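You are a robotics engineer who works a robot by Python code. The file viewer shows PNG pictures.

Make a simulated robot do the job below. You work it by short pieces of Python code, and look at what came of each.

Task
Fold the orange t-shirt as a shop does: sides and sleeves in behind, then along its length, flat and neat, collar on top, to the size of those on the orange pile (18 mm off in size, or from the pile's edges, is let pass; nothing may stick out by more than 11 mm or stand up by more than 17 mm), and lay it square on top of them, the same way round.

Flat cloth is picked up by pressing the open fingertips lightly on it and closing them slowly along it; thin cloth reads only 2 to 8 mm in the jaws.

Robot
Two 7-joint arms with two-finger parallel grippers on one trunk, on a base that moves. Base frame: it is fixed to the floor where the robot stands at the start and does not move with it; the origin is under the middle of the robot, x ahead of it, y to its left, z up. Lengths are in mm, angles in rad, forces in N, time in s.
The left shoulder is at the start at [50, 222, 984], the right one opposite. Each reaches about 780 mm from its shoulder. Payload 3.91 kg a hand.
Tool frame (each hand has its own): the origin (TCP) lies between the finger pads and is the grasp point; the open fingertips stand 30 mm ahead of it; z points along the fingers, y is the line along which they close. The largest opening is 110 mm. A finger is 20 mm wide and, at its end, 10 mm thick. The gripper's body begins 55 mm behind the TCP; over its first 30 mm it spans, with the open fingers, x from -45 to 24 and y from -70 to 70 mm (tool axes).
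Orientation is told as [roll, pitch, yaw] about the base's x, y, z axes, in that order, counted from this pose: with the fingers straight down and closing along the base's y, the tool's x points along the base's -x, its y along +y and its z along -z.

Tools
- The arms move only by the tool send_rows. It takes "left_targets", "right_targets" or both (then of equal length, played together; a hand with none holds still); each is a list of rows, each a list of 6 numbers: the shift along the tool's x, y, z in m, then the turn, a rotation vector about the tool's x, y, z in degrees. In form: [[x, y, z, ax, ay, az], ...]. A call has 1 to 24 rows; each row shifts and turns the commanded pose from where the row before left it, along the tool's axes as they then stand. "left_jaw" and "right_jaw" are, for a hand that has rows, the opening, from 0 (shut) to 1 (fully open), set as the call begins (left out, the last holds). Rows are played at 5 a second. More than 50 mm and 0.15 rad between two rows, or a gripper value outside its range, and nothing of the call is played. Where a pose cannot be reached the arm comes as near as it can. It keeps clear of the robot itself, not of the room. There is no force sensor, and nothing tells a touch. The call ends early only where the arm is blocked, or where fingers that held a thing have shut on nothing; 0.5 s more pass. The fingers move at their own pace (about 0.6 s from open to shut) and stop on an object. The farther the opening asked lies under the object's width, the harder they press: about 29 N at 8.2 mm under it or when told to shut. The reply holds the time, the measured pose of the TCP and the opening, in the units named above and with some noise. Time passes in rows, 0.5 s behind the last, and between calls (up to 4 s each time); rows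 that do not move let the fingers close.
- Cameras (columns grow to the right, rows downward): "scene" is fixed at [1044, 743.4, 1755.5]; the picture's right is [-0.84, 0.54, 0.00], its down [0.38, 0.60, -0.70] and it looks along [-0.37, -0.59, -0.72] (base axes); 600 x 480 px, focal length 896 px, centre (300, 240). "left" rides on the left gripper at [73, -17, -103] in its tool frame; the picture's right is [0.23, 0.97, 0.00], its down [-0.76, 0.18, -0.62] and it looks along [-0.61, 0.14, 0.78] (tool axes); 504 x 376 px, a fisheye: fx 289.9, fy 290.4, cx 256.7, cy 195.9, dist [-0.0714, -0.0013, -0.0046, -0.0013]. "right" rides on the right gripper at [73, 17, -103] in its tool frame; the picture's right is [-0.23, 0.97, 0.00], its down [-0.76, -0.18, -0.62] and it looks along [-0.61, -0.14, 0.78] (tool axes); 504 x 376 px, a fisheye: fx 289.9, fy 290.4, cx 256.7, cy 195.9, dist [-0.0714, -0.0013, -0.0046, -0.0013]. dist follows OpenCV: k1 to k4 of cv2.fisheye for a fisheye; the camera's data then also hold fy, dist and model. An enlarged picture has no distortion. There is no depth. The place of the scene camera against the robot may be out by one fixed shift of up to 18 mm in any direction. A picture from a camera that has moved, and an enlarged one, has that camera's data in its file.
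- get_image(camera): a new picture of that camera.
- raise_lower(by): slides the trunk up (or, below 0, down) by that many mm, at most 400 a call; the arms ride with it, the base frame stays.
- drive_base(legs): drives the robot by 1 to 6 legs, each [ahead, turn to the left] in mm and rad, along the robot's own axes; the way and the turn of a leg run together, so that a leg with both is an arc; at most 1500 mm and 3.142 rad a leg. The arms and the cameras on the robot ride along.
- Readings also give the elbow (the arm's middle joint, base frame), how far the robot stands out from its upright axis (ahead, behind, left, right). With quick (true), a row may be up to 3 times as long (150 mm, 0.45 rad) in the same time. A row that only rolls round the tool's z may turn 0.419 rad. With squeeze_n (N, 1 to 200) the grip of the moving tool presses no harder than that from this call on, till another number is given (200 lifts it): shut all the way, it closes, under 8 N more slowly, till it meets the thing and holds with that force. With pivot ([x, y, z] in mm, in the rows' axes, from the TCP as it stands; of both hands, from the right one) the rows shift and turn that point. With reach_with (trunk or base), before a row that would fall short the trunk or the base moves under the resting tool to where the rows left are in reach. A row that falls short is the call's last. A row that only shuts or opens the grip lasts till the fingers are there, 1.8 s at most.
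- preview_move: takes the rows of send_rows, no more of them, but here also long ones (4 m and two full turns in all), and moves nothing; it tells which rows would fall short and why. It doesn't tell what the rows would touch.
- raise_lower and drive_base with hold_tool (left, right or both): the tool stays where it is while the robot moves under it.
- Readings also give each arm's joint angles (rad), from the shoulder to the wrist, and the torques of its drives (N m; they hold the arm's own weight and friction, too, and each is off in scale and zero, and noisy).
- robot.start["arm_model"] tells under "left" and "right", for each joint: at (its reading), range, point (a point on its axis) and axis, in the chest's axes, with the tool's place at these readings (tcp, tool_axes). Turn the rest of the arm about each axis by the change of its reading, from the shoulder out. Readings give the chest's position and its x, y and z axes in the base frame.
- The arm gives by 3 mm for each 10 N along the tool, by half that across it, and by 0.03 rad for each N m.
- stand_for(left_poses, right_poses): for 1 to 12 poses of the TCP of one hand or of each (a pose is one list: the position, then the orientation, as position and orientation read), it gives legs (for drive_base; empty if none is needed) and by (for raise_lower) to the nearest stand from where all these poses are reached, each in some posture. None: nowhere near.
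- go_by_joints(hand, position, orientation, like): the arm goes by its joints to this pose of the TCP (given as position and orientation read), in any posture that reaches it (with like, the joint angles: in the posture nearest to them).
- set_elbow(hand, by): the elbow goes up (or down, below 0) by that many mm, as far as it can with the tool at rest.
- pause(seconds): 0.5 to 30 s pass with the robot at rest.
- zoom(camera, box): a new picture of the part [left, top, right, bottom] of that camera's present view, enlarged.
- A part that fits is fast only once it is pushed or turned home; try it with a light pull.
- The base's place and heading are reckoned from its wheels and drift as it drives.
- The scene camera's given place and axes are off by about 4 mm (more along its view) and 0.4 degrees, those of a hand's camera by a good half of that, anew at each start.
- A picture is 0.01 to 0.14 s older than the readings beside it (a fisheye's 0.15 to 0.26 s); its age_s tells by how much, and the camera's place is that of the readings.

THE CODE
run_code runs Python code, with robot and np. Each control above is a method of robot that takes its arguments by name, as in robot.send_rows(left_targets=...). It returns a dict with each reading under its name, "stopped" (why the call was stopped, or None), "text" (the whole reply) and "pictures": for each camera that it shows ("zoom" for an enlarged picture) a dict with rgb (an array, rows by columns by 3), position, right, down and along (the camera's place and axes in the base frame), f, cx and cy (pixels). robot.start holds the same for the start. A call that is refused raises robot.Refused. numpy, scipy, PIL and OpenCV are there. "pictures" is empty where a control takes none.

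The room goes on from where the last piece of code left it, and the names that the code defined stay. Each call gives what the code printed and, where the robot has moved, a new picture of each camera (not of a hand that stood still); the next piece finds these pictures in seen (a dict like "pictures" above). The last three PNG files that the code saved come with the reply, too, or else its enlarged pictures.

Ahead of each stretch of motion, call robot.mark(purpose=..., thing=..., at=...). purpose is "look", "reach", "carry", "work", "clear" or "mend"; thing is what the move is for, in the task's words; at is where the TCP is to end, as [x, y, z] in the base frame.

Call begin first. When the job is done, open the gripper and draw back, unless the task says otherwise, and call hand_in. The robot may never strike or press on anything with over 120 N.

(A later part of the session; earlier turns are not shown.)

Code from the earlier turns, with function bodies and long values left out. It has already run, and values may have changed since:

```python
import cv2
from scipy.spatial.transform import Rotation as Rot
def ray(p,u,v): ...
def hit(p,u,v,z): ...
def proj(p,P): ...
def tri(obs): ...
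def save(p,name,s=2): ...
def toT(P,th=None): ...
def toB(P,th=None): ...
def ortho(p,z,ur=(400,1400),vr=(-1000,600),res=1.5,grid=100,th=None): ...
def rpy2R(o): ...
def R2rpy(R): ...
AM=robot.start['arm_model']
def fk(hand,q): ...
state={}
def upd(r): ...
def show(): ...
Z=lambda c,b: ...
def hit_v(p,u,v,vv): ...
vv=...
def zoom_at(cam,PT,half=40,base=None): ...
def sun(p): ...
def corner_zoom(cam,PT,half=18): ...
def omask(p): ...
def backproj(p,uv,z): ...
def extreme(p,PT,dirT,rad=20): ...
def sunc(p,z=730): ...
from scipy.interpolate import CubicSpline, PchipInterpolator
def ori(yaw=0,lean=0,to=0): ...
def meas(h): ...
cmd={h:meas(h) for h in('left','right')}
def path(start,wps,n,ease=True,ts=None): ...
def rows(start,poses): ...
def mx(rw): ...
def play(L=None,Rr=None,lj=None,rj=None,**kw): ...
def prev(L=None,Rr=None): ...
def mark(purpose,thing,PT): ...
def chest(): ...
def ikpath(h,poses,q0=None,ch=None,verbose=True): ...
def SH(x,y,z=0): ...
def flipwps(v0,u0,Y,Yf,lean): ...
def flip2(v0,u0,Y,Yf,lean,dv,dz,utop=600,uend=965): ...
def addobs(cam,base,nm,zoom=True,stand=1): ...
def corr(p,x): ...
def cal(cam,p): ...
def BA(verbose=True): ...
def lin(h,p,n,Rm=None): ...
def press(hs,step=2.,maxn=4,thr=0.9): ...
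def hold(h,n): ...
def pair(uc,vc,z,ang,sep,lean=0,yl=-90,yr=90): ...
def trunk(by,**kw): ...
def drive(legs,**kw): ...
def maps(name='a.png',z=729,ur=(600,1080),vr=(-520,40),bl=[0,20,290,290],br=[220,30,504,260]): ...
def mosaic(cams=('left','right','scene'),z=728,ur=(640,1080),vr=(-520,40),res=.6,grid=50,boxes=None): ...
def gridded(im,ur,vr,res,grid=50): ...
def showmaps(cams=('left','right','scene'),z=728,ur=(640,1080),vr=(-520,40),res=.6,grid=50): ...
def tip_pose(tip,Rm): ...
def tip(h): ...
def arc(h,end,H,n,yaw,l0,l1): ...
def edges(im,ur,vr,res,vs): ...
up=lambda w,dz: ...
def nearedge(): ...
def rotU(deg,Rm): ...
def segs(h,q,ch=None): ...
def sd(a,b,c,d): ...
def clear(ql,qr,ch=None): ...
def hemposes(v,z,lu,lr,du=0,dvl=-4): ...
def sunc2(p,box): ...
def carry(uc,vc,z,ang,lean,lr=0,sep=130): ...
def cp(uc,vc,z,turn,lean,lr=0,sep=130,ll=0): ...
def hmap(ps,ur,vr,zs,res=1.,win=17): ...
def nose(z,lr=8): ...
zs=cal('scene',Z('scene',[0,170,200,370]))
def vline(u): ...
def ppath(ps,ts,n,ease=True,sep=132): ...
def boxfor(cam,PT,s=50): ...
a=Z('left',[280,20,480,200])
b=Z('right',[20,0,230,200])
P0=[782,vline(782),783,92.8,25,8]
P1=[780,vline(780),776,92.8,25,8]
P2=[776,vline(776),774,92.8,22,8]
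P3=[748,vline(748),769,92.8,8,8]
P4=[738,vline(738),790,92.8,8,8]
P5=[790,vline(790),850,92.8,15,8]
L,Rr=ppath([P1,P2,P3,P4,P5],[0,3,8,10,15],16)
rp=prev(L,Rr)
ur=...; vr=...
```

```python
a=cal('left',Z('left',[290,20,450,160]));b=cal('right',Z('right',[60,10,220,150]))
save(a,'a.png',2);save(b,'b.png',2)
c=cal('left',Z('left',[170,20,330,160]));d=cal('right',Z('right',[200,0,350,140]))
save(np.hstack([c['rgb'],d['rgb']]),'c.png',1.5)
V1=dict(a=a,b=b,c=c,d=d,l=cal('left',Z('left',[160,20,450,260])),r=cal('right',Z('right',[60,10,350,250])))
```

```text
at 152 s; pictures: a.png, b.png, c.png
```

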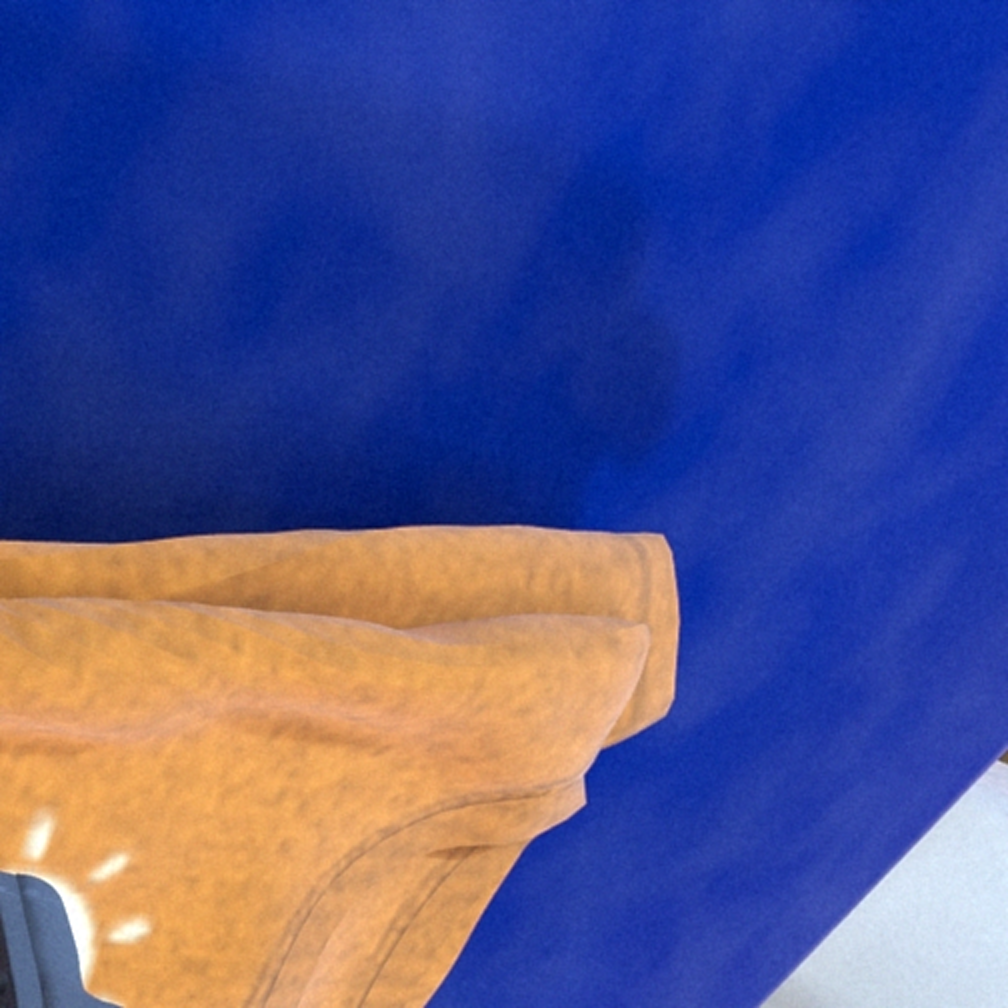

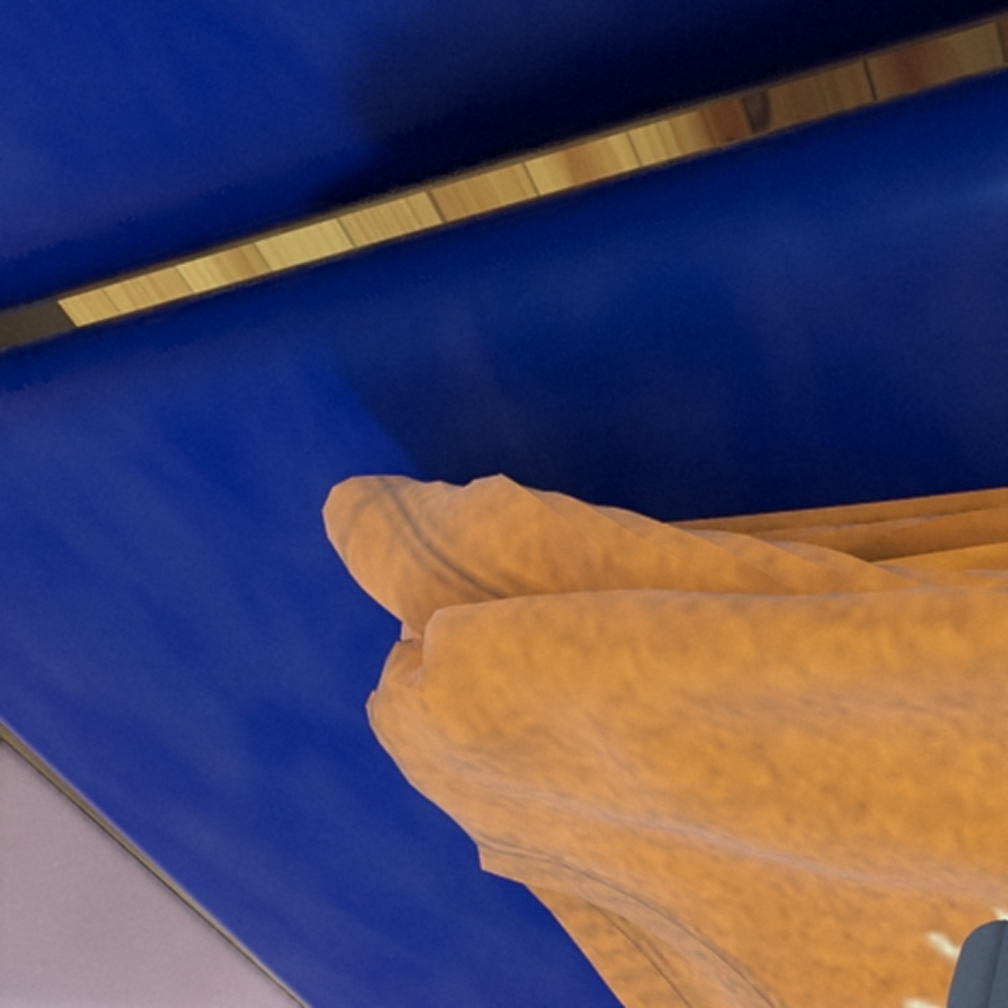

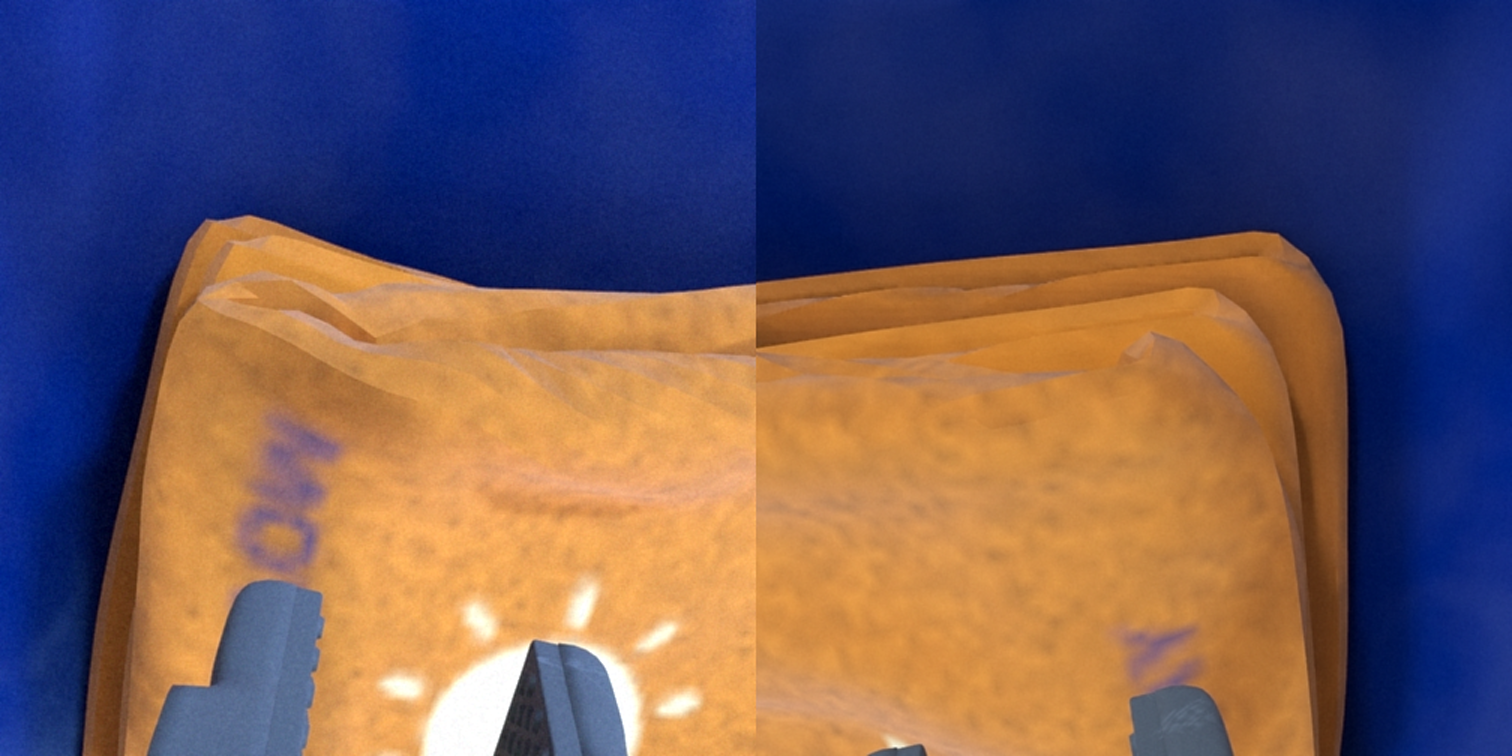

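```python
save(V1['l'],'a.png',2);save(V1['r'],'b.png',2)
for k in 'lr': print(toT(np.array(V1[k]['position'])))
```

```text
[ 732.99214642 -583.3023005   973.24592999]
[ 752.82603056 -870.94462619  958.46492766]
at 152 s; pictures: a.png, b.png
```

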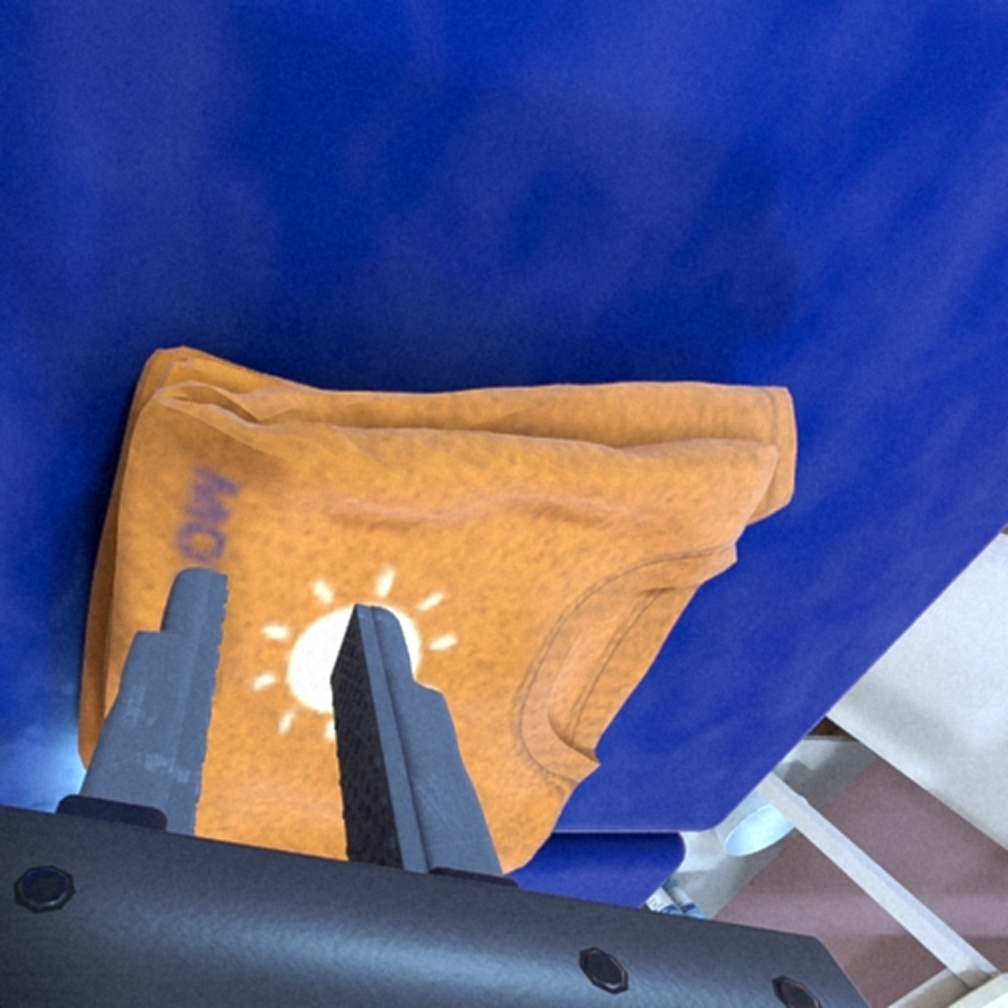

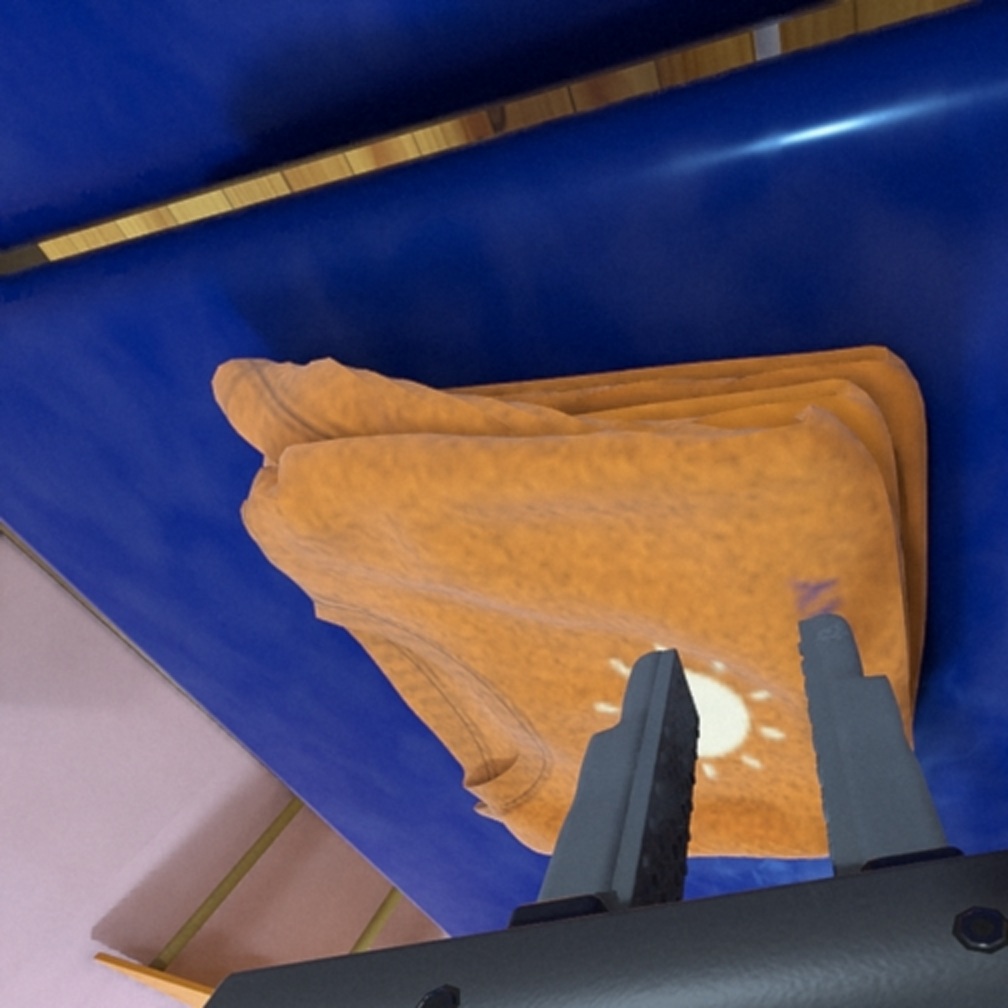

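```python
def T2(pa,a,pb,b,name=''):
    X,e=tri([(pa,a[0]/2,a[1]/2),(pb,b[0]/2,b[1]/2)]);print(name,toT(X).round(1),e);return toT(X)
l,r_=V1['l'],V1['r']
T2(l,(599,765),r_,(319,618),'collar R')
T2(l,(735,562),r_,(465,788),'collar L')
T2(l,(792,498),r_,(474,808),'flap L')
T2(l,(386,578),r_,(655,765),'ray?')
T2(l,(322,590),r_,(710,770),'ray left')
T2(l,(274,632),r_,(750,761),'ray')
T2(l,(264,682),r_,(772,733),'ray')
T2(l,(286,722),r_,(760,695),'ray')
T2(l,(443,642),r_,(604,707),'ray top')
for z in (770,780,790):
    print(z,backproj(l,[[792/2,498/2],[788/2,388/2],[776/2,447/2]],z).round(0).tolist(),backproj(r_,[[213/2,380/2],[235/2,360/2],[330/2,358/2],[242/2,510/2],[285/2,448/2]],z).round(0).tolist())
```

```text
collar R [1011.2 -751.5  775.4] [array([-1.5, -0.9]), array([-1.8,  1. ])]
collar L [1003.1 -639.   775.2] [array([-2. , -0.9]), array([-1.3,  0.9])]
flap L [1016.9 -611.9  768.8] [array([-2.4, -1. ]), array([-1.3,  0.9])]
ray? [ 864.8 -672.3  775.4] [array([13.2,  5.8]), array([10.9, -3.8])]
ray left [ 836.9 -676.4  782. ] [array([12.1,  4.6]), array([ 9.8, -2.9])]
ray [ 817.9 -689.4  789.3] [array([8.1, 2.6]), array([ 6.9, -1.8])]
ray [ 811.7 -706.3  792.5] [array([-0.7, -0.2]), array([-0.6,  0.2])]
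ray [ 819.1 -722.3  791.9] [array([-7.9, -1.9]), array([-7.7,  2.6])]
ray top [ 894.9 -696.5  767.9] [array([1. , 0.4]), array([ 0.9, -0.4])]
770 [[1018.0, -612.0, 770.0], [980.0, -579.0, 770.0], [992.0, -597.0, 770.0]] [[982.0, -839.0, 770.0], [968.0, -843.0, 770.0], [933.0, -839.0, 770.0], [1012.0, -798.0, 770.0], [972.0, -817.0, 770.0]]
780 [[1004.0, -611.0, 780.0], [968.0, -580.0, 780.0], [980.0, -596.0, 780.0]] [[970.0, -841.0, 780.0], [957.0, -845.0, 780.0], [923.0, -841.0, 780.0], [998.0, -802.0, 780.0], [960.0, -820.0, 780.0]]
790 [[990.0, -609.0, 790.0], [955.0, -580.0, 790.0], [967.0, -596.0, 790.0]] [[958.0, -842.0, 790.0], [945.0, -846.0, 790.0], [914.0, -843.0, 790.0], [984.0, -806.0, 790.0], [949.0, -823.0, 790.0]]
at 152 s; pictures: none, as the robot has not moved
```

```python
Pa=[790,vline(790),850,92.8,15,8]
Pb=[868,vline(868)+3,800,92.8,2,8]
Pc=[876,vline(876)+3,772,92.8,0,8]
Pd=[868,vline(868)+3,767.5,92.8,0,8]
Pe=[846,vline(846)+3,767.5,92.8,0,8]
L,Rr=ppath([Pa,Pb,Pc,Pd,Pe],[0,5,8,10,14],14)
print(mx(rows(cmd['left'],L)))
rp=prev(L,Rr)
if 'every row' in rp['text']:
    mark('mend','orange t-shirt: slide the chest half back to bare the hem flaps',cp(*Pe,132)[0][0])
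    r=play(L,Rr,26,26)
    ms=mosaic(('left','right'),770,ur,vr,.5,50)
    im=np.hstack([gridded(m,ur,vr,.5,50) for m in ms]);save(im,'c.png',1)
```

```text
(np.float64(21.1), np.float64(0.049))
every row is in reach
left T [ 844.8 -645.9  801.6] err [ 2.1 -0.3  4.1] ang 0.34 w 25.7 tq [10.43, -1.08, 3.87, 2.24, 0.7, -0.26, -0.02]
right T [ 852.9 -780.7  802.3] err [3.4 0.9 5.1] ang 0.91 w 25.4 tq [5.83, 0.03, 2.97, 0.87, 0.75, -1.05, 0.05]
at 155 s; pictures: scene, right, left, c.png
```

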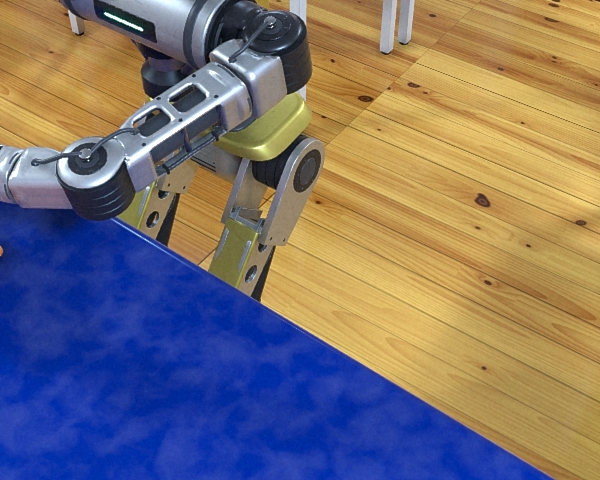

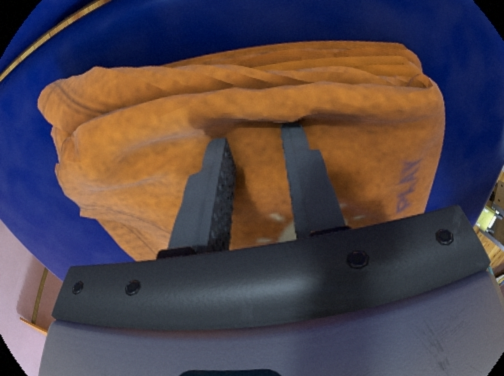

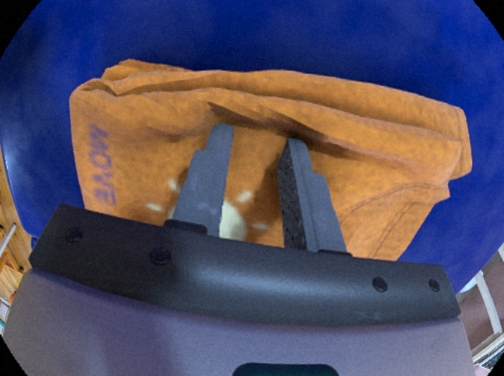

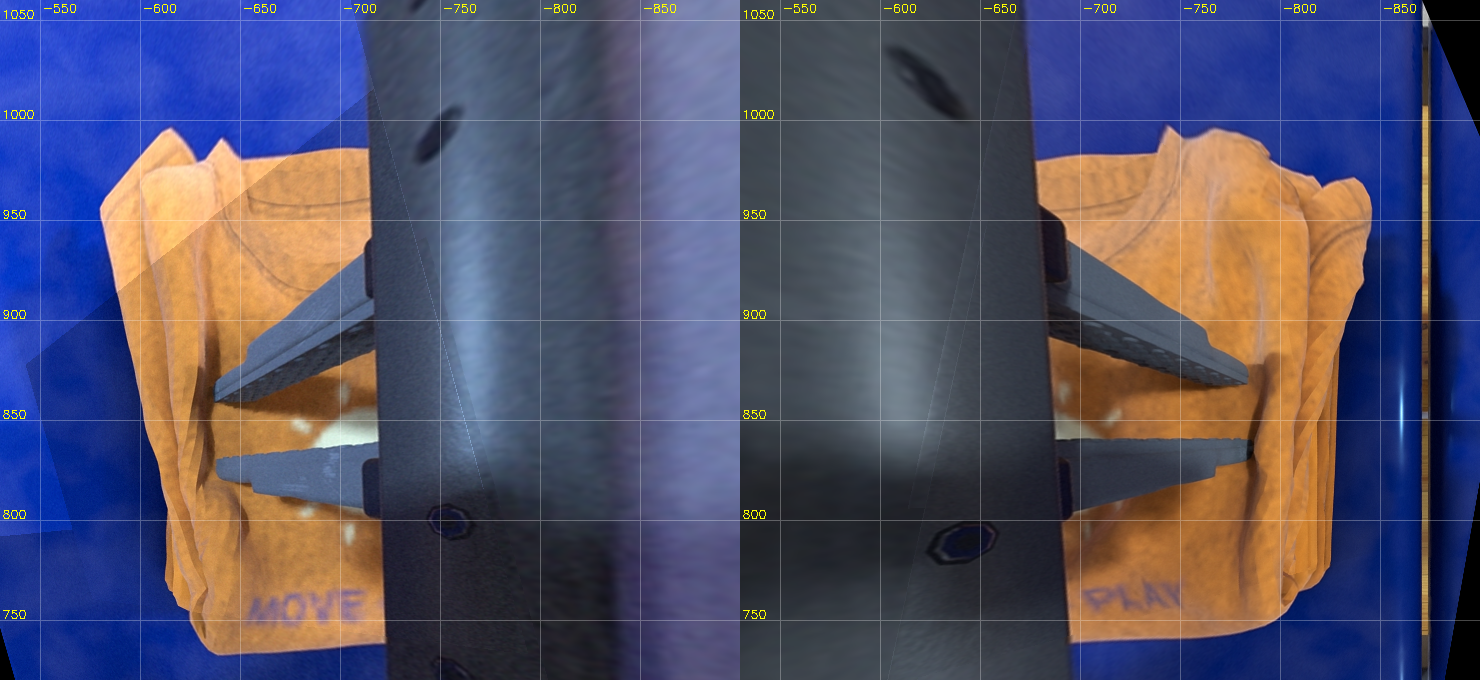

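```python
Pf=[846,vline(846)+3,776.5,92.8,0,8]
Pg=[838,vline(838)+3,777,92.8,0,8]
Ph=[820,vline(820)+3,777,92.8,0,8]
L,Rr=ppath([Pe,Pf,Pg,Ph],[0,2,4,7],7)
mark('mend','orange t-shirt: slide the chest half back to bare the hem flaps',cp(*Ph,132)[0][0])
r=play(L,Rr,26,26)
ur=(680,1040)
ms=mosaic(('left','right'),772,ur,vr,.5,50)
im=np.hstack([gridded(m,ur,vr,.5,50) for m in ms]);save(im,'c.png',1)
```

```text
left T [ 817.  -647.2  808. ] err [ 0.2 -0.3  1. ] ang 0.03 w 25.7 tq [12.92, -0.98, 5.48, 1.98, 0.07, -0.11, 0.07]
right T [ 823.9 -782.9  806.7] err [ 0.5 -0.  -0. ] ang 0.25 w 25.7 tq [8.9, -0.6, 7.85, -0.24, 0.37, -0.26, -0.06]
at 157 s; pictures: scene, right, left, c.png
```

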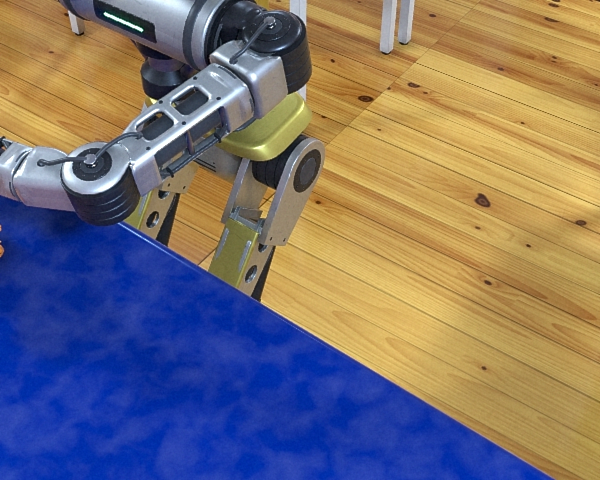

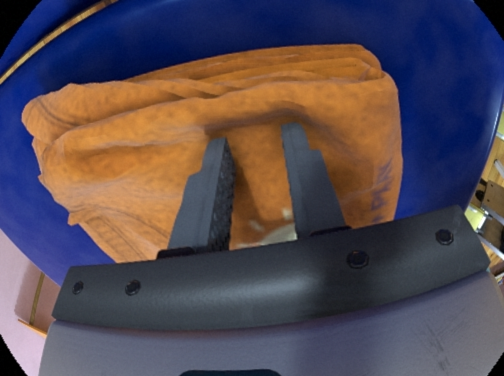

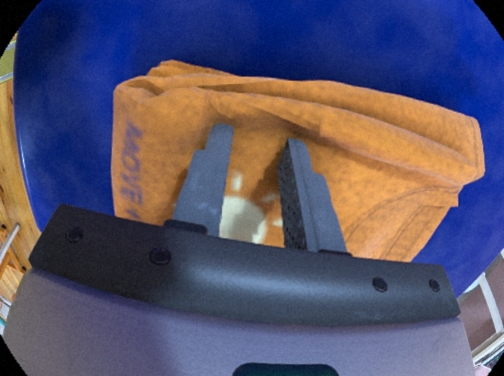

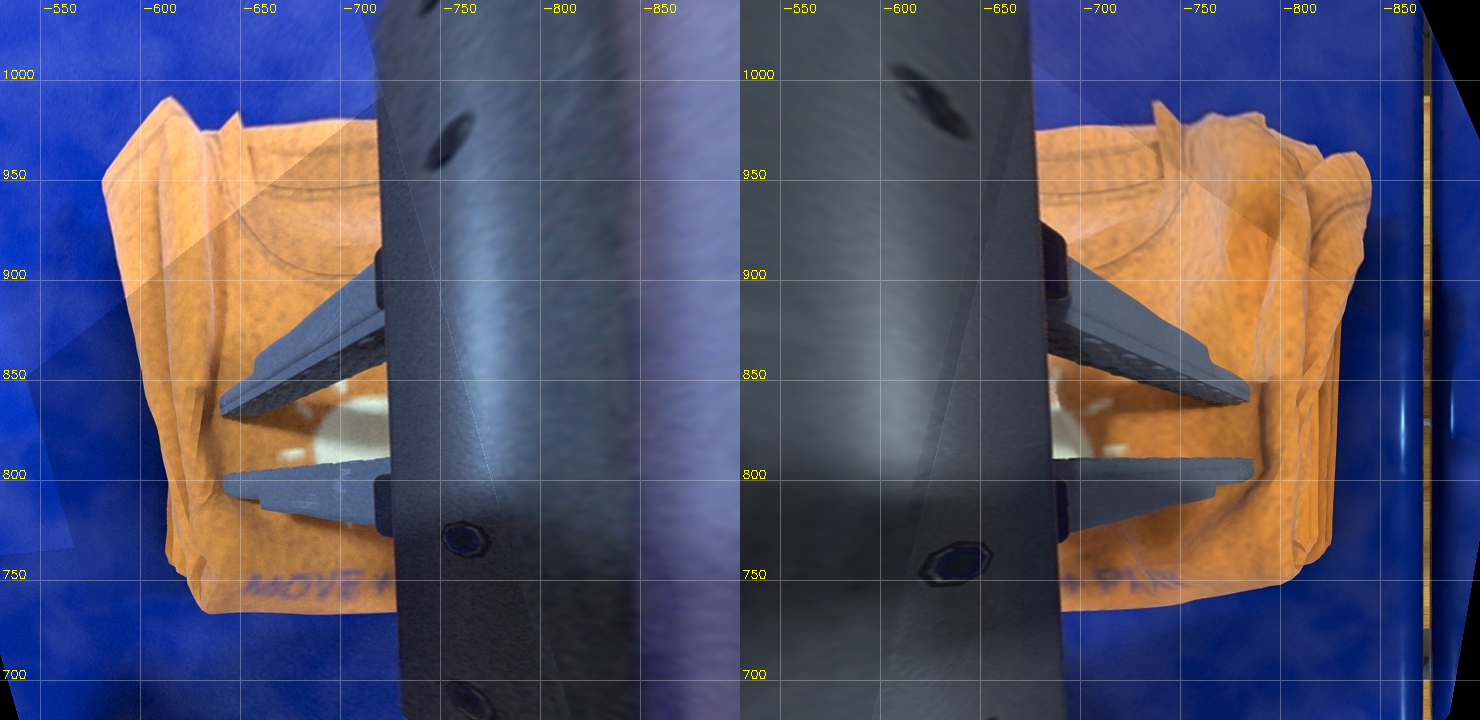

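```python
from scipy.spatial import cKDTree
def hp(h,u,v,z,yaw,lin_=0,law=0):
    R=Rot.from_euler('y',-law,degrees=True).as_matrix()@rotU(-lin_ if h=='left' else lin_,ori(yaw))
    return tip_pose([u,v,z],R)
def hpath(h,ps,ts,n,ease=True):
    f=PchipInterpolator(np.array(ts,float)/ts[-1],np.array(ps,float));s=np.arange(1,n+1)/n
    if ease:s=0.4*s+0.6*(1-np.cos(np.pi*s))/2
    return [hp(h,*x) for x in f(np.clip(s,0,1))]
def boxpts(x,y,z,st=8):
    g=np.stack(np.meshgrid(*[np.linspace(a,b,max(2,int((b-a)/st)+1)) for a,b in (x,y,z)],indexing='ij'),-1).reshape(-1,3);return g
def hpts(h,w=30):
    cy=-17 if h=='left' else 17
    return np.vstack([boxpts((-45,24),(-70,70),(-85,-55)),boxpts((-48,48),(-62,62),(-130,-85)),boxpts((-50,50),(-50,50),(-230,-130)),boxpts((48,95),(cy-25,cy+25),(-130,-85)),boxpts((-10,10),(-w/2-14,w/2+14),(-55,30),5)])
def hclear(L,Rr,w=30):
    a=hpts('left',w);b=hpts('right',w);o=[]
    for (p,R),(q,S) in zip(L,Rr):
        o.append(cKDTree(a@R.T+p).query(b@S.T+q)[0].min())
    return np.round(o).astype(int)
l0=cmd['left'];r0=cmd['right']
tl=l0[0]+30*l0[1][:,2];tr=r0[0]+30*r0[1][:,2];print(tl,tr)
print(np.abs(hp('left',*tl,-87.2,0,0)[1]-l0[1]).max(),np.abs(hp('right',*tr,92.8,8,0)[1]-r0[1]).max())
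LP=[[*tl,-87.2,0,0],[tl[0]+24,tl[1]+1,777.5,-87.2,0,0],[tl[0]+45,tl[1]+6,805,-92,4,2],[900,-618,832,-130,12,6],[935,-612,832,-177,12,8]]
RP=[[*tr,92.8,8,0],[tr[0]+24,tr[1]+1,777.5,92.8,8,0],[tr[0]+45,tr[1]-4,805,97,10,2],[905,-803,832,135,12,6],[940,-803,832,180,12,8]]
ts=[0,4,7,13,20]
L=hpath('left',LP,ts,22);Rr=hpath('right',RP,ts,22)
print(mx(rows(cmd['left'],L)),mx(rows(cmd['right'],Rr)),hclear(L,Rr))
rp=prev(L,Rr)
print(state['left_joints'] if 'left_joints' in state else [k for k in state])
```

```text
[ 816.77591519 -646.88884617  777.        ] [ 823.22408481 -778.7312563   777.        ]
1.249000902703301e-16 0.006798573943640827
(np.float64(15.6), np.float64(0.166)) (np.float64(15.5), np.float64(0.166)) [52 52 52 52 52 53 57 62 64 65 65 65 64 62 60 61 64 68 73 78 83 87]
every row is in reach
['stopped', 'clock', 'left_position', 'left_orientation', 'left_width', 'left_joint angles', 'left_joint torques', 'left_elbow', 'right_position', 'right_orientation', 'right_width', 'right_joint angles', 'right_joint torques', 'right_elbow', 'trunk travel left (down, up)', 'robot x, y, heading', 'stands out', 'chest position', 'chest axes', 'arm_model', "left joints allow a turn about the tool's z of", "right joints allow a turn about the tool's z of", 'stopped in leg 1']
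at 157 s; pictures: scene
```

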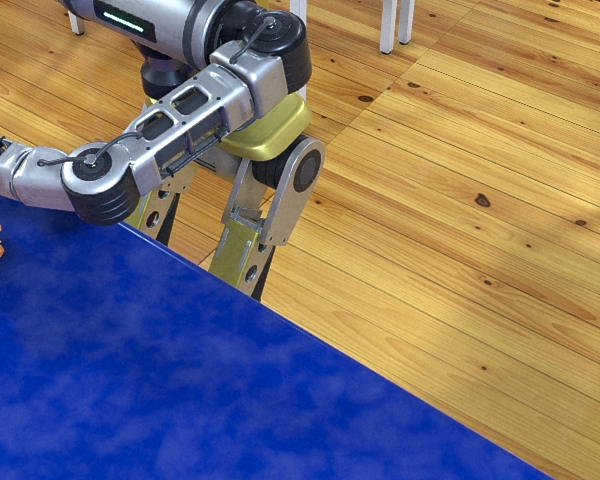

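```python
ts=[0,3.5,6,13,21]
L=hpath('left',LP,ts,24);Rr=hpath('right',RP,ts,24)
print(mx(rows(cmd['left'],L)),mx(rows(cmd['right'],Rr)))
print(state['left_joint angles'],state['right_joint angles'],state["left joints allow a turn about the tool's z of"],state["right joints allow a turn about the tool's z of"])
print(AM['left']['range'],AM['right']['range'])
eL=[hp('left',945,-618,779,-177,10,5),hp('left',900,-600,800,-177,25,0),hp('left',930,-660,772,-177,25,0),hp('left',985,-618,785,-177,10,8)]
eR=[hp('right',945,-800,779,180,10,5),hp('right',900,-810,800,180,25,0),hp('right',930,-760,772,180,25,0),hp('right',985,-800,785,180,10,8)]
a=ikpath('left',L[3::4]+eL);b=ikpath('right',Rr[3::4]+eR)
print([np.round(clear(x[0],y[0])) if np.isscalar(clear(x[0],y[0])) else clear(x[0],y[0]) for x,y in zip(a,b)],hclear(eL,eR,6))
```

```text
(np.float64(15.4), np.float64(0.133)) (np.float64(15.3), np.float64(0.134))
[1.36, -0.133, -1.491, 1.22, 1.337, -1.6, -0.209] [1.656, 1.028, -1.878, 1.859, 1.646, -1.234, -0.794] [2.793, -3.316] [3.84, -2.094]
[[-1.15192, 2.96706], [-0.40143, 2.56563], [-2.56563, 2.56563], [0.03491, 2.51327], [-2.86234, 2.86234], [-2.00713, 2.00713], [-3.00197, 3.00197]] [[-1.15192, 2.96706], [-0.40143, 2.56563], [-2.56563, 2.56563], [0.03491, 2.51327], [-2.86234, 2.86234], [-2.00713, 2.00713], [-3.00197, 3.00197]]
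left [ 832. -646.  807.] e 0.0 [ 1.37 -0.15 -1.49  1.15  1.35 -1.59 -0.26] elbow [ 725. -378.  998.]
left [ 860. -639.  835.] e 0.0 [ 1.42 -0.11 -1.45  1.13  1.36 -1.55 -0.41] elbow [ 729. -366. 1011.]
left [ 885. -619.  857.] e 0.0 [ 1.44  0.01 -1.4   1.2   1.38 -1.47 -0.86] elbow [ 733. -331. 1017.]
left [ 906. -609.  861.] e 0.0 [ 1.45  0.03 -1.41  1.16  1.4  -1.43 -1.4 ] elbow [ 734. -325. 1022.]
left [ 922. -606.  861.] e 0.0 [ 1.47  0.02 -1.43  1.09  1.4  -1.4  -1.83] elbow [ 734. -329. 1026.]
left [ 931. -606.  861.] e 0.0 [ 1.47  0.   -1.43  1.04  1.41 -1.39 -2.1 ] elbow [ 734. -334. 1028.]
left [ 942. -613.  808.] e 0.0 [ 1.4  -0.12 -1.47  0.79  1.41 -1.35 -2.22] elbow [ 728. -370. 1007.]
left [ 900. -587.  827.] e 0.0 [ 1.31  0.19 -1.35  1.23  1.52 -1.29 -2.14] elbow [ 724. -279.  983.]
left [ 930. -647.  799.] e 0.0 [ 1.31 -0.1  -1.36  0.79  1.52 -1.24 -2.3 ] elbow [ 724. -365.  983.]
left [ 981. -613.  814.] e 0.0 [ 1.44 -0.27 -1.47  0.43  1.44 -1.3  -2.43] elbow [ 719. -415. 1019.]
right [ 838. -782.  807.] e 0.0 [ 1.65  0.99 -1.87  1.8   1.66 -1.23 -0.82] elbow [  634. -1001.  1063.]
right [ 867. -788.  834.] e 0.0 [ 1.68  0.98 -1.82  1.7   1.72 -1.26 -0.98] elbow [ 637. -997. 1069.]
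right [ 891. -804.  857.] e 0.0 [ 1.69  0.99 -1.77  1.62  1.75 -1.28 -1.47] elbow [  634. -1000.  1072.]
right [ 911. -809.  861.] e 0.0 [ 1.67  0.96 -1.75  1.54  1.74 -1.27 -1.99] elbow [ 641. -994. 1070.]
right [ 927. -809.  861.] e 0.0 [ 1.66  0.92 -1.73  1.47  1.74 -1.26 -2.38] elbow [ 650. -987. 1068.]
right [ 936. -809.  861.] e 0.0 [ 1.64  0.9  -1.71  1.43  1.74 -1.27 -2.63] elbow [ 655. -982. 1066.]
right [ 942. -805.  808.] e 0.0 [ 1.56  0.82 -1.75  1.33  1.72 -1.22 -2.65] elbow [ 672. -965. 1048.]
right [ 900. -823.  827.] e 0.0 [ 1.46  1.   -1.59  1.4   1.94 -1.29 -2.8 ] elbow [  631. -1002.  1034.]
right [ 930. -773.  799.] e 0.0 [ 1.39  0.82 -1.56  1.27  1.9  -1.24 -2.77] elbow [ 668. -966. 1016.]
right [ 981. -805.  814.] e 0.0 [ 1.5   0.73 -1.64  1.15  1.67 -1.24 -2.73] elbow [ 688. -943. 1036.]
[[434, 160, 135], [437, 192, 149], [443, 253, 185], [444, 272, 199], [443, 275, 202], [443, 276, 203], [436, 254, 192], [444, 358, 235], [437, 259, 125], [418, 254, 192]] [ 72 153  43  72]
at 157 s; pictures: none, as the robot has not moved
```

```python
mark('mend','orange t-shirt: reach for the chest half at its shoulders',L[-1][0])
r=play(L,Rr,40,40)
ur=(700,1050)
ms=mosaic(('left','right'),778,ur,vr,.5,50)
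im=np.hstack([gridded(m,ur,vr,.5,50) for m in ms]);save(im,'c.png',1)
```

```text
left T [ 931.5 -606.3  861.8] err [ 0.6 -0.6  0.7] ang 0.19 w 39.9 tq [15.85, -0.76, 5.47, 1.13, 0.0, 0.24, 0.12]
right T [ 936.8 -809.4  861.3] err [ 0.9 -0.2  0.2] ang 0.22 w 39.6 tq [11.33, -0.83, 8.75, -0.73, 0.02, 0.37, 0.0]
at 162 s; pictures: scene, right, left, c.png
```

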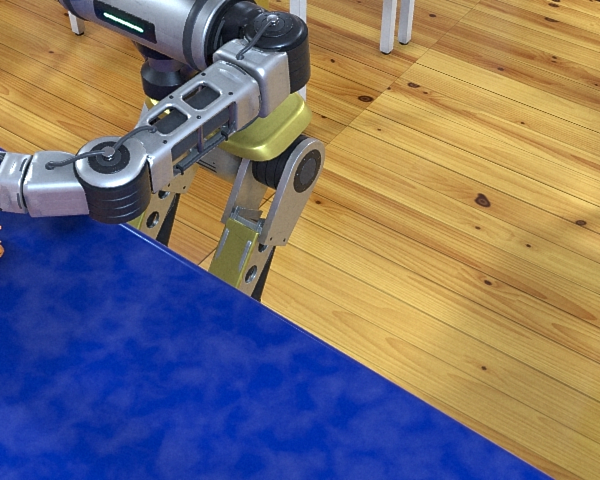

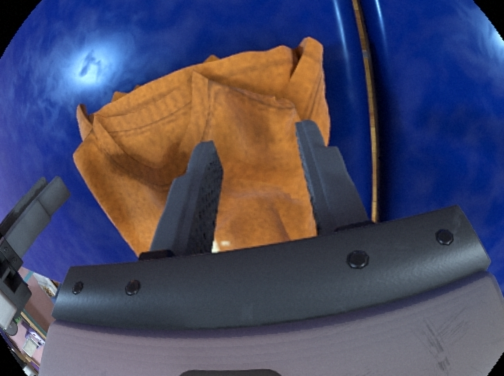

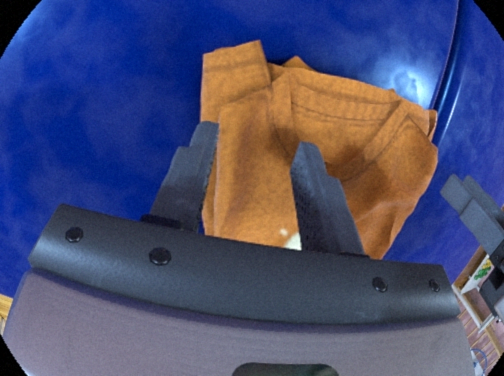

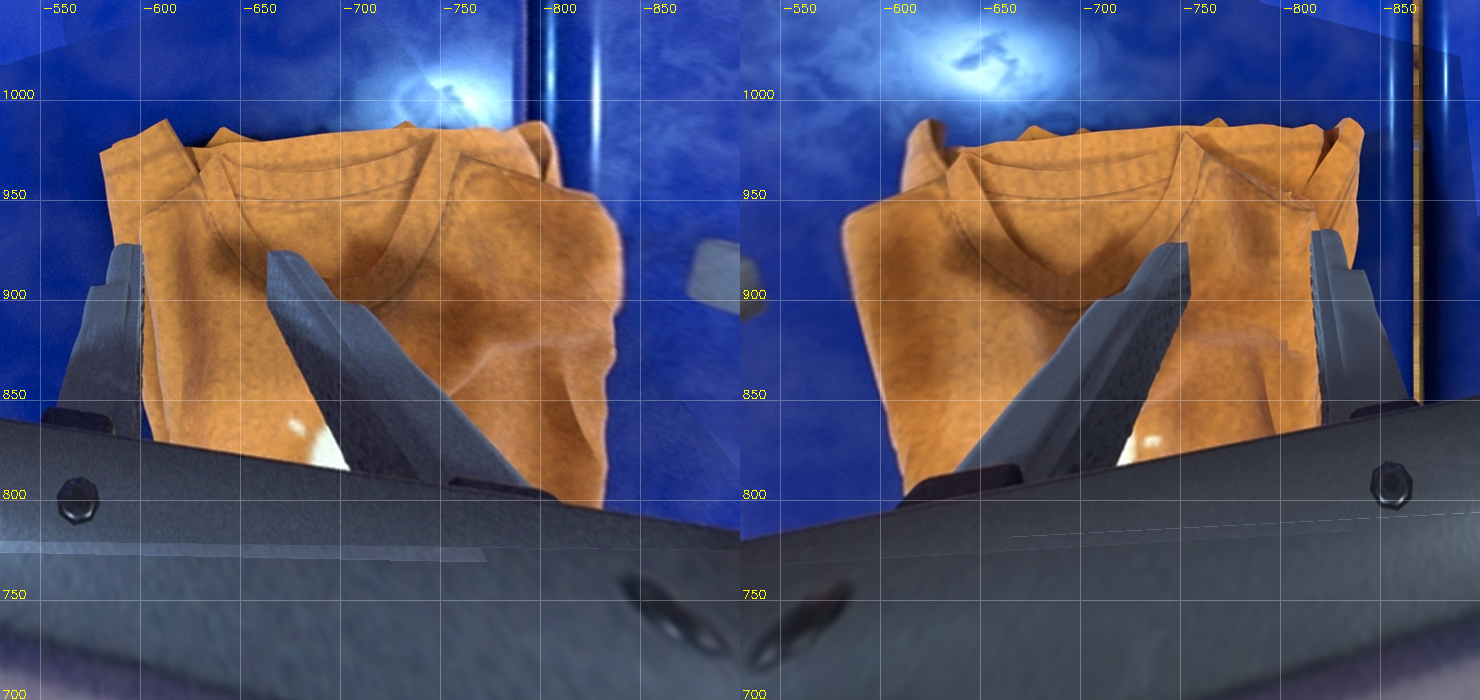

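```python
a=cal('left',Z('left',[185,20,325,160]));b=cal('right',Z('right',[200,15,345,160]))
save(a,'a.png',2);save(b,'b.png',2)
c=cal('right',Z('right',[55,70,175,190]));d=cal('left',Z('left',[340,70,460,190]))
save(np.hstack([c['rgb'],d['rgb']]),'c.png',2)
V2=dict(a=a,b=b,c=c,d=d,l=cal('left',Z('left',[185,20,455,260])),r=cal('right',Z('right',[55,15,345,260])))
for k in 'lr': print(toT(np.array(V2[k]['position'])))
```

```text
[ 986.93631521 -565.23134991  965.70071758]
[ 991.90226008 -845.31709349  962.01158283]
at 162 s; pictures: a.png, b.png
```

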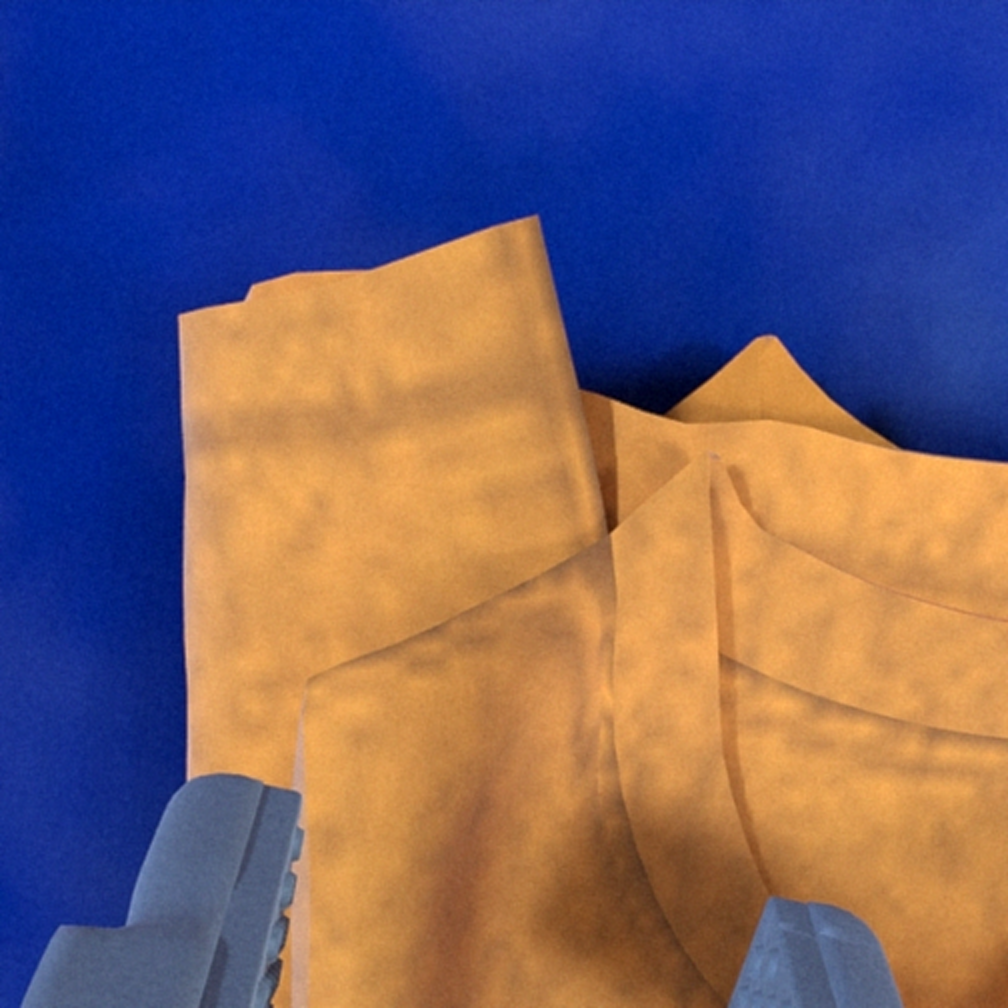

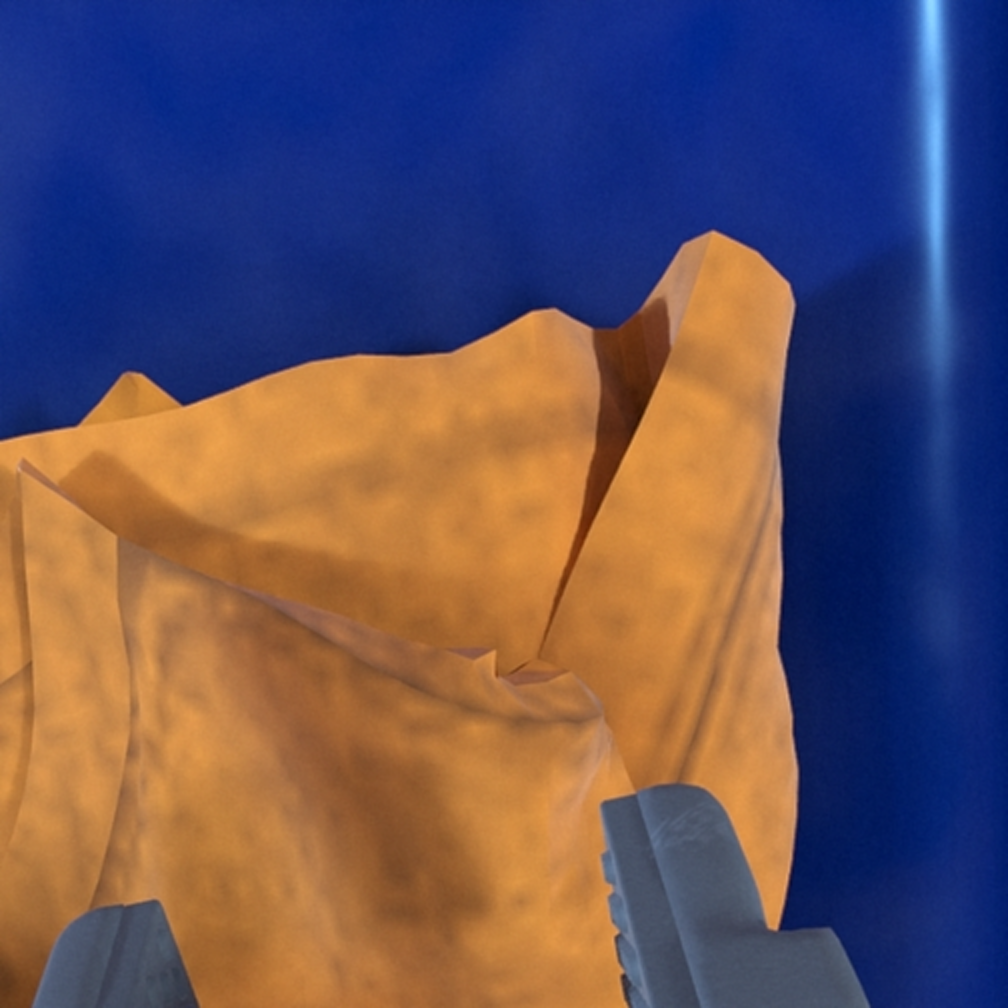

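```python
save(V2['c'],'a.png',2);save(V2['d'],'b.png',2)
import matplotlib
uu=(850,1000);vv=(-860,-570)
zs=np.arange(755,802,1.5)
hm,cs=hmap([V2['l'],V2['r']],uu,vv,zs,1.,17)
col=cv2.applyColorMap(((hm-755)/47*255).astype(np.uint8),cv2.COLORMAP_JET)[...,::-1].copy();col[cs<.45]=0
save(gridded(cv2.resize(col,None,fx=3,fy=3,interpolation=0),uu,vv,1/3,25),'c.png',1)
for u in (980,960,940,920,900,880):
    i=int(uu[1]-u);print(u,[(int(hm[i,int(vv[1]-v)]) if cs[i,int(vv[1]-v)]>.45 else 0) for v in range(-590,-850,-15)])
```

```text
Traceback (most recent call last):
  File "code95", line 3, in <module>
    import matplotlib
ModuleNotFoundError: No module named 'matplotlib'
at 162 s; pictures: a.png, b.png
```

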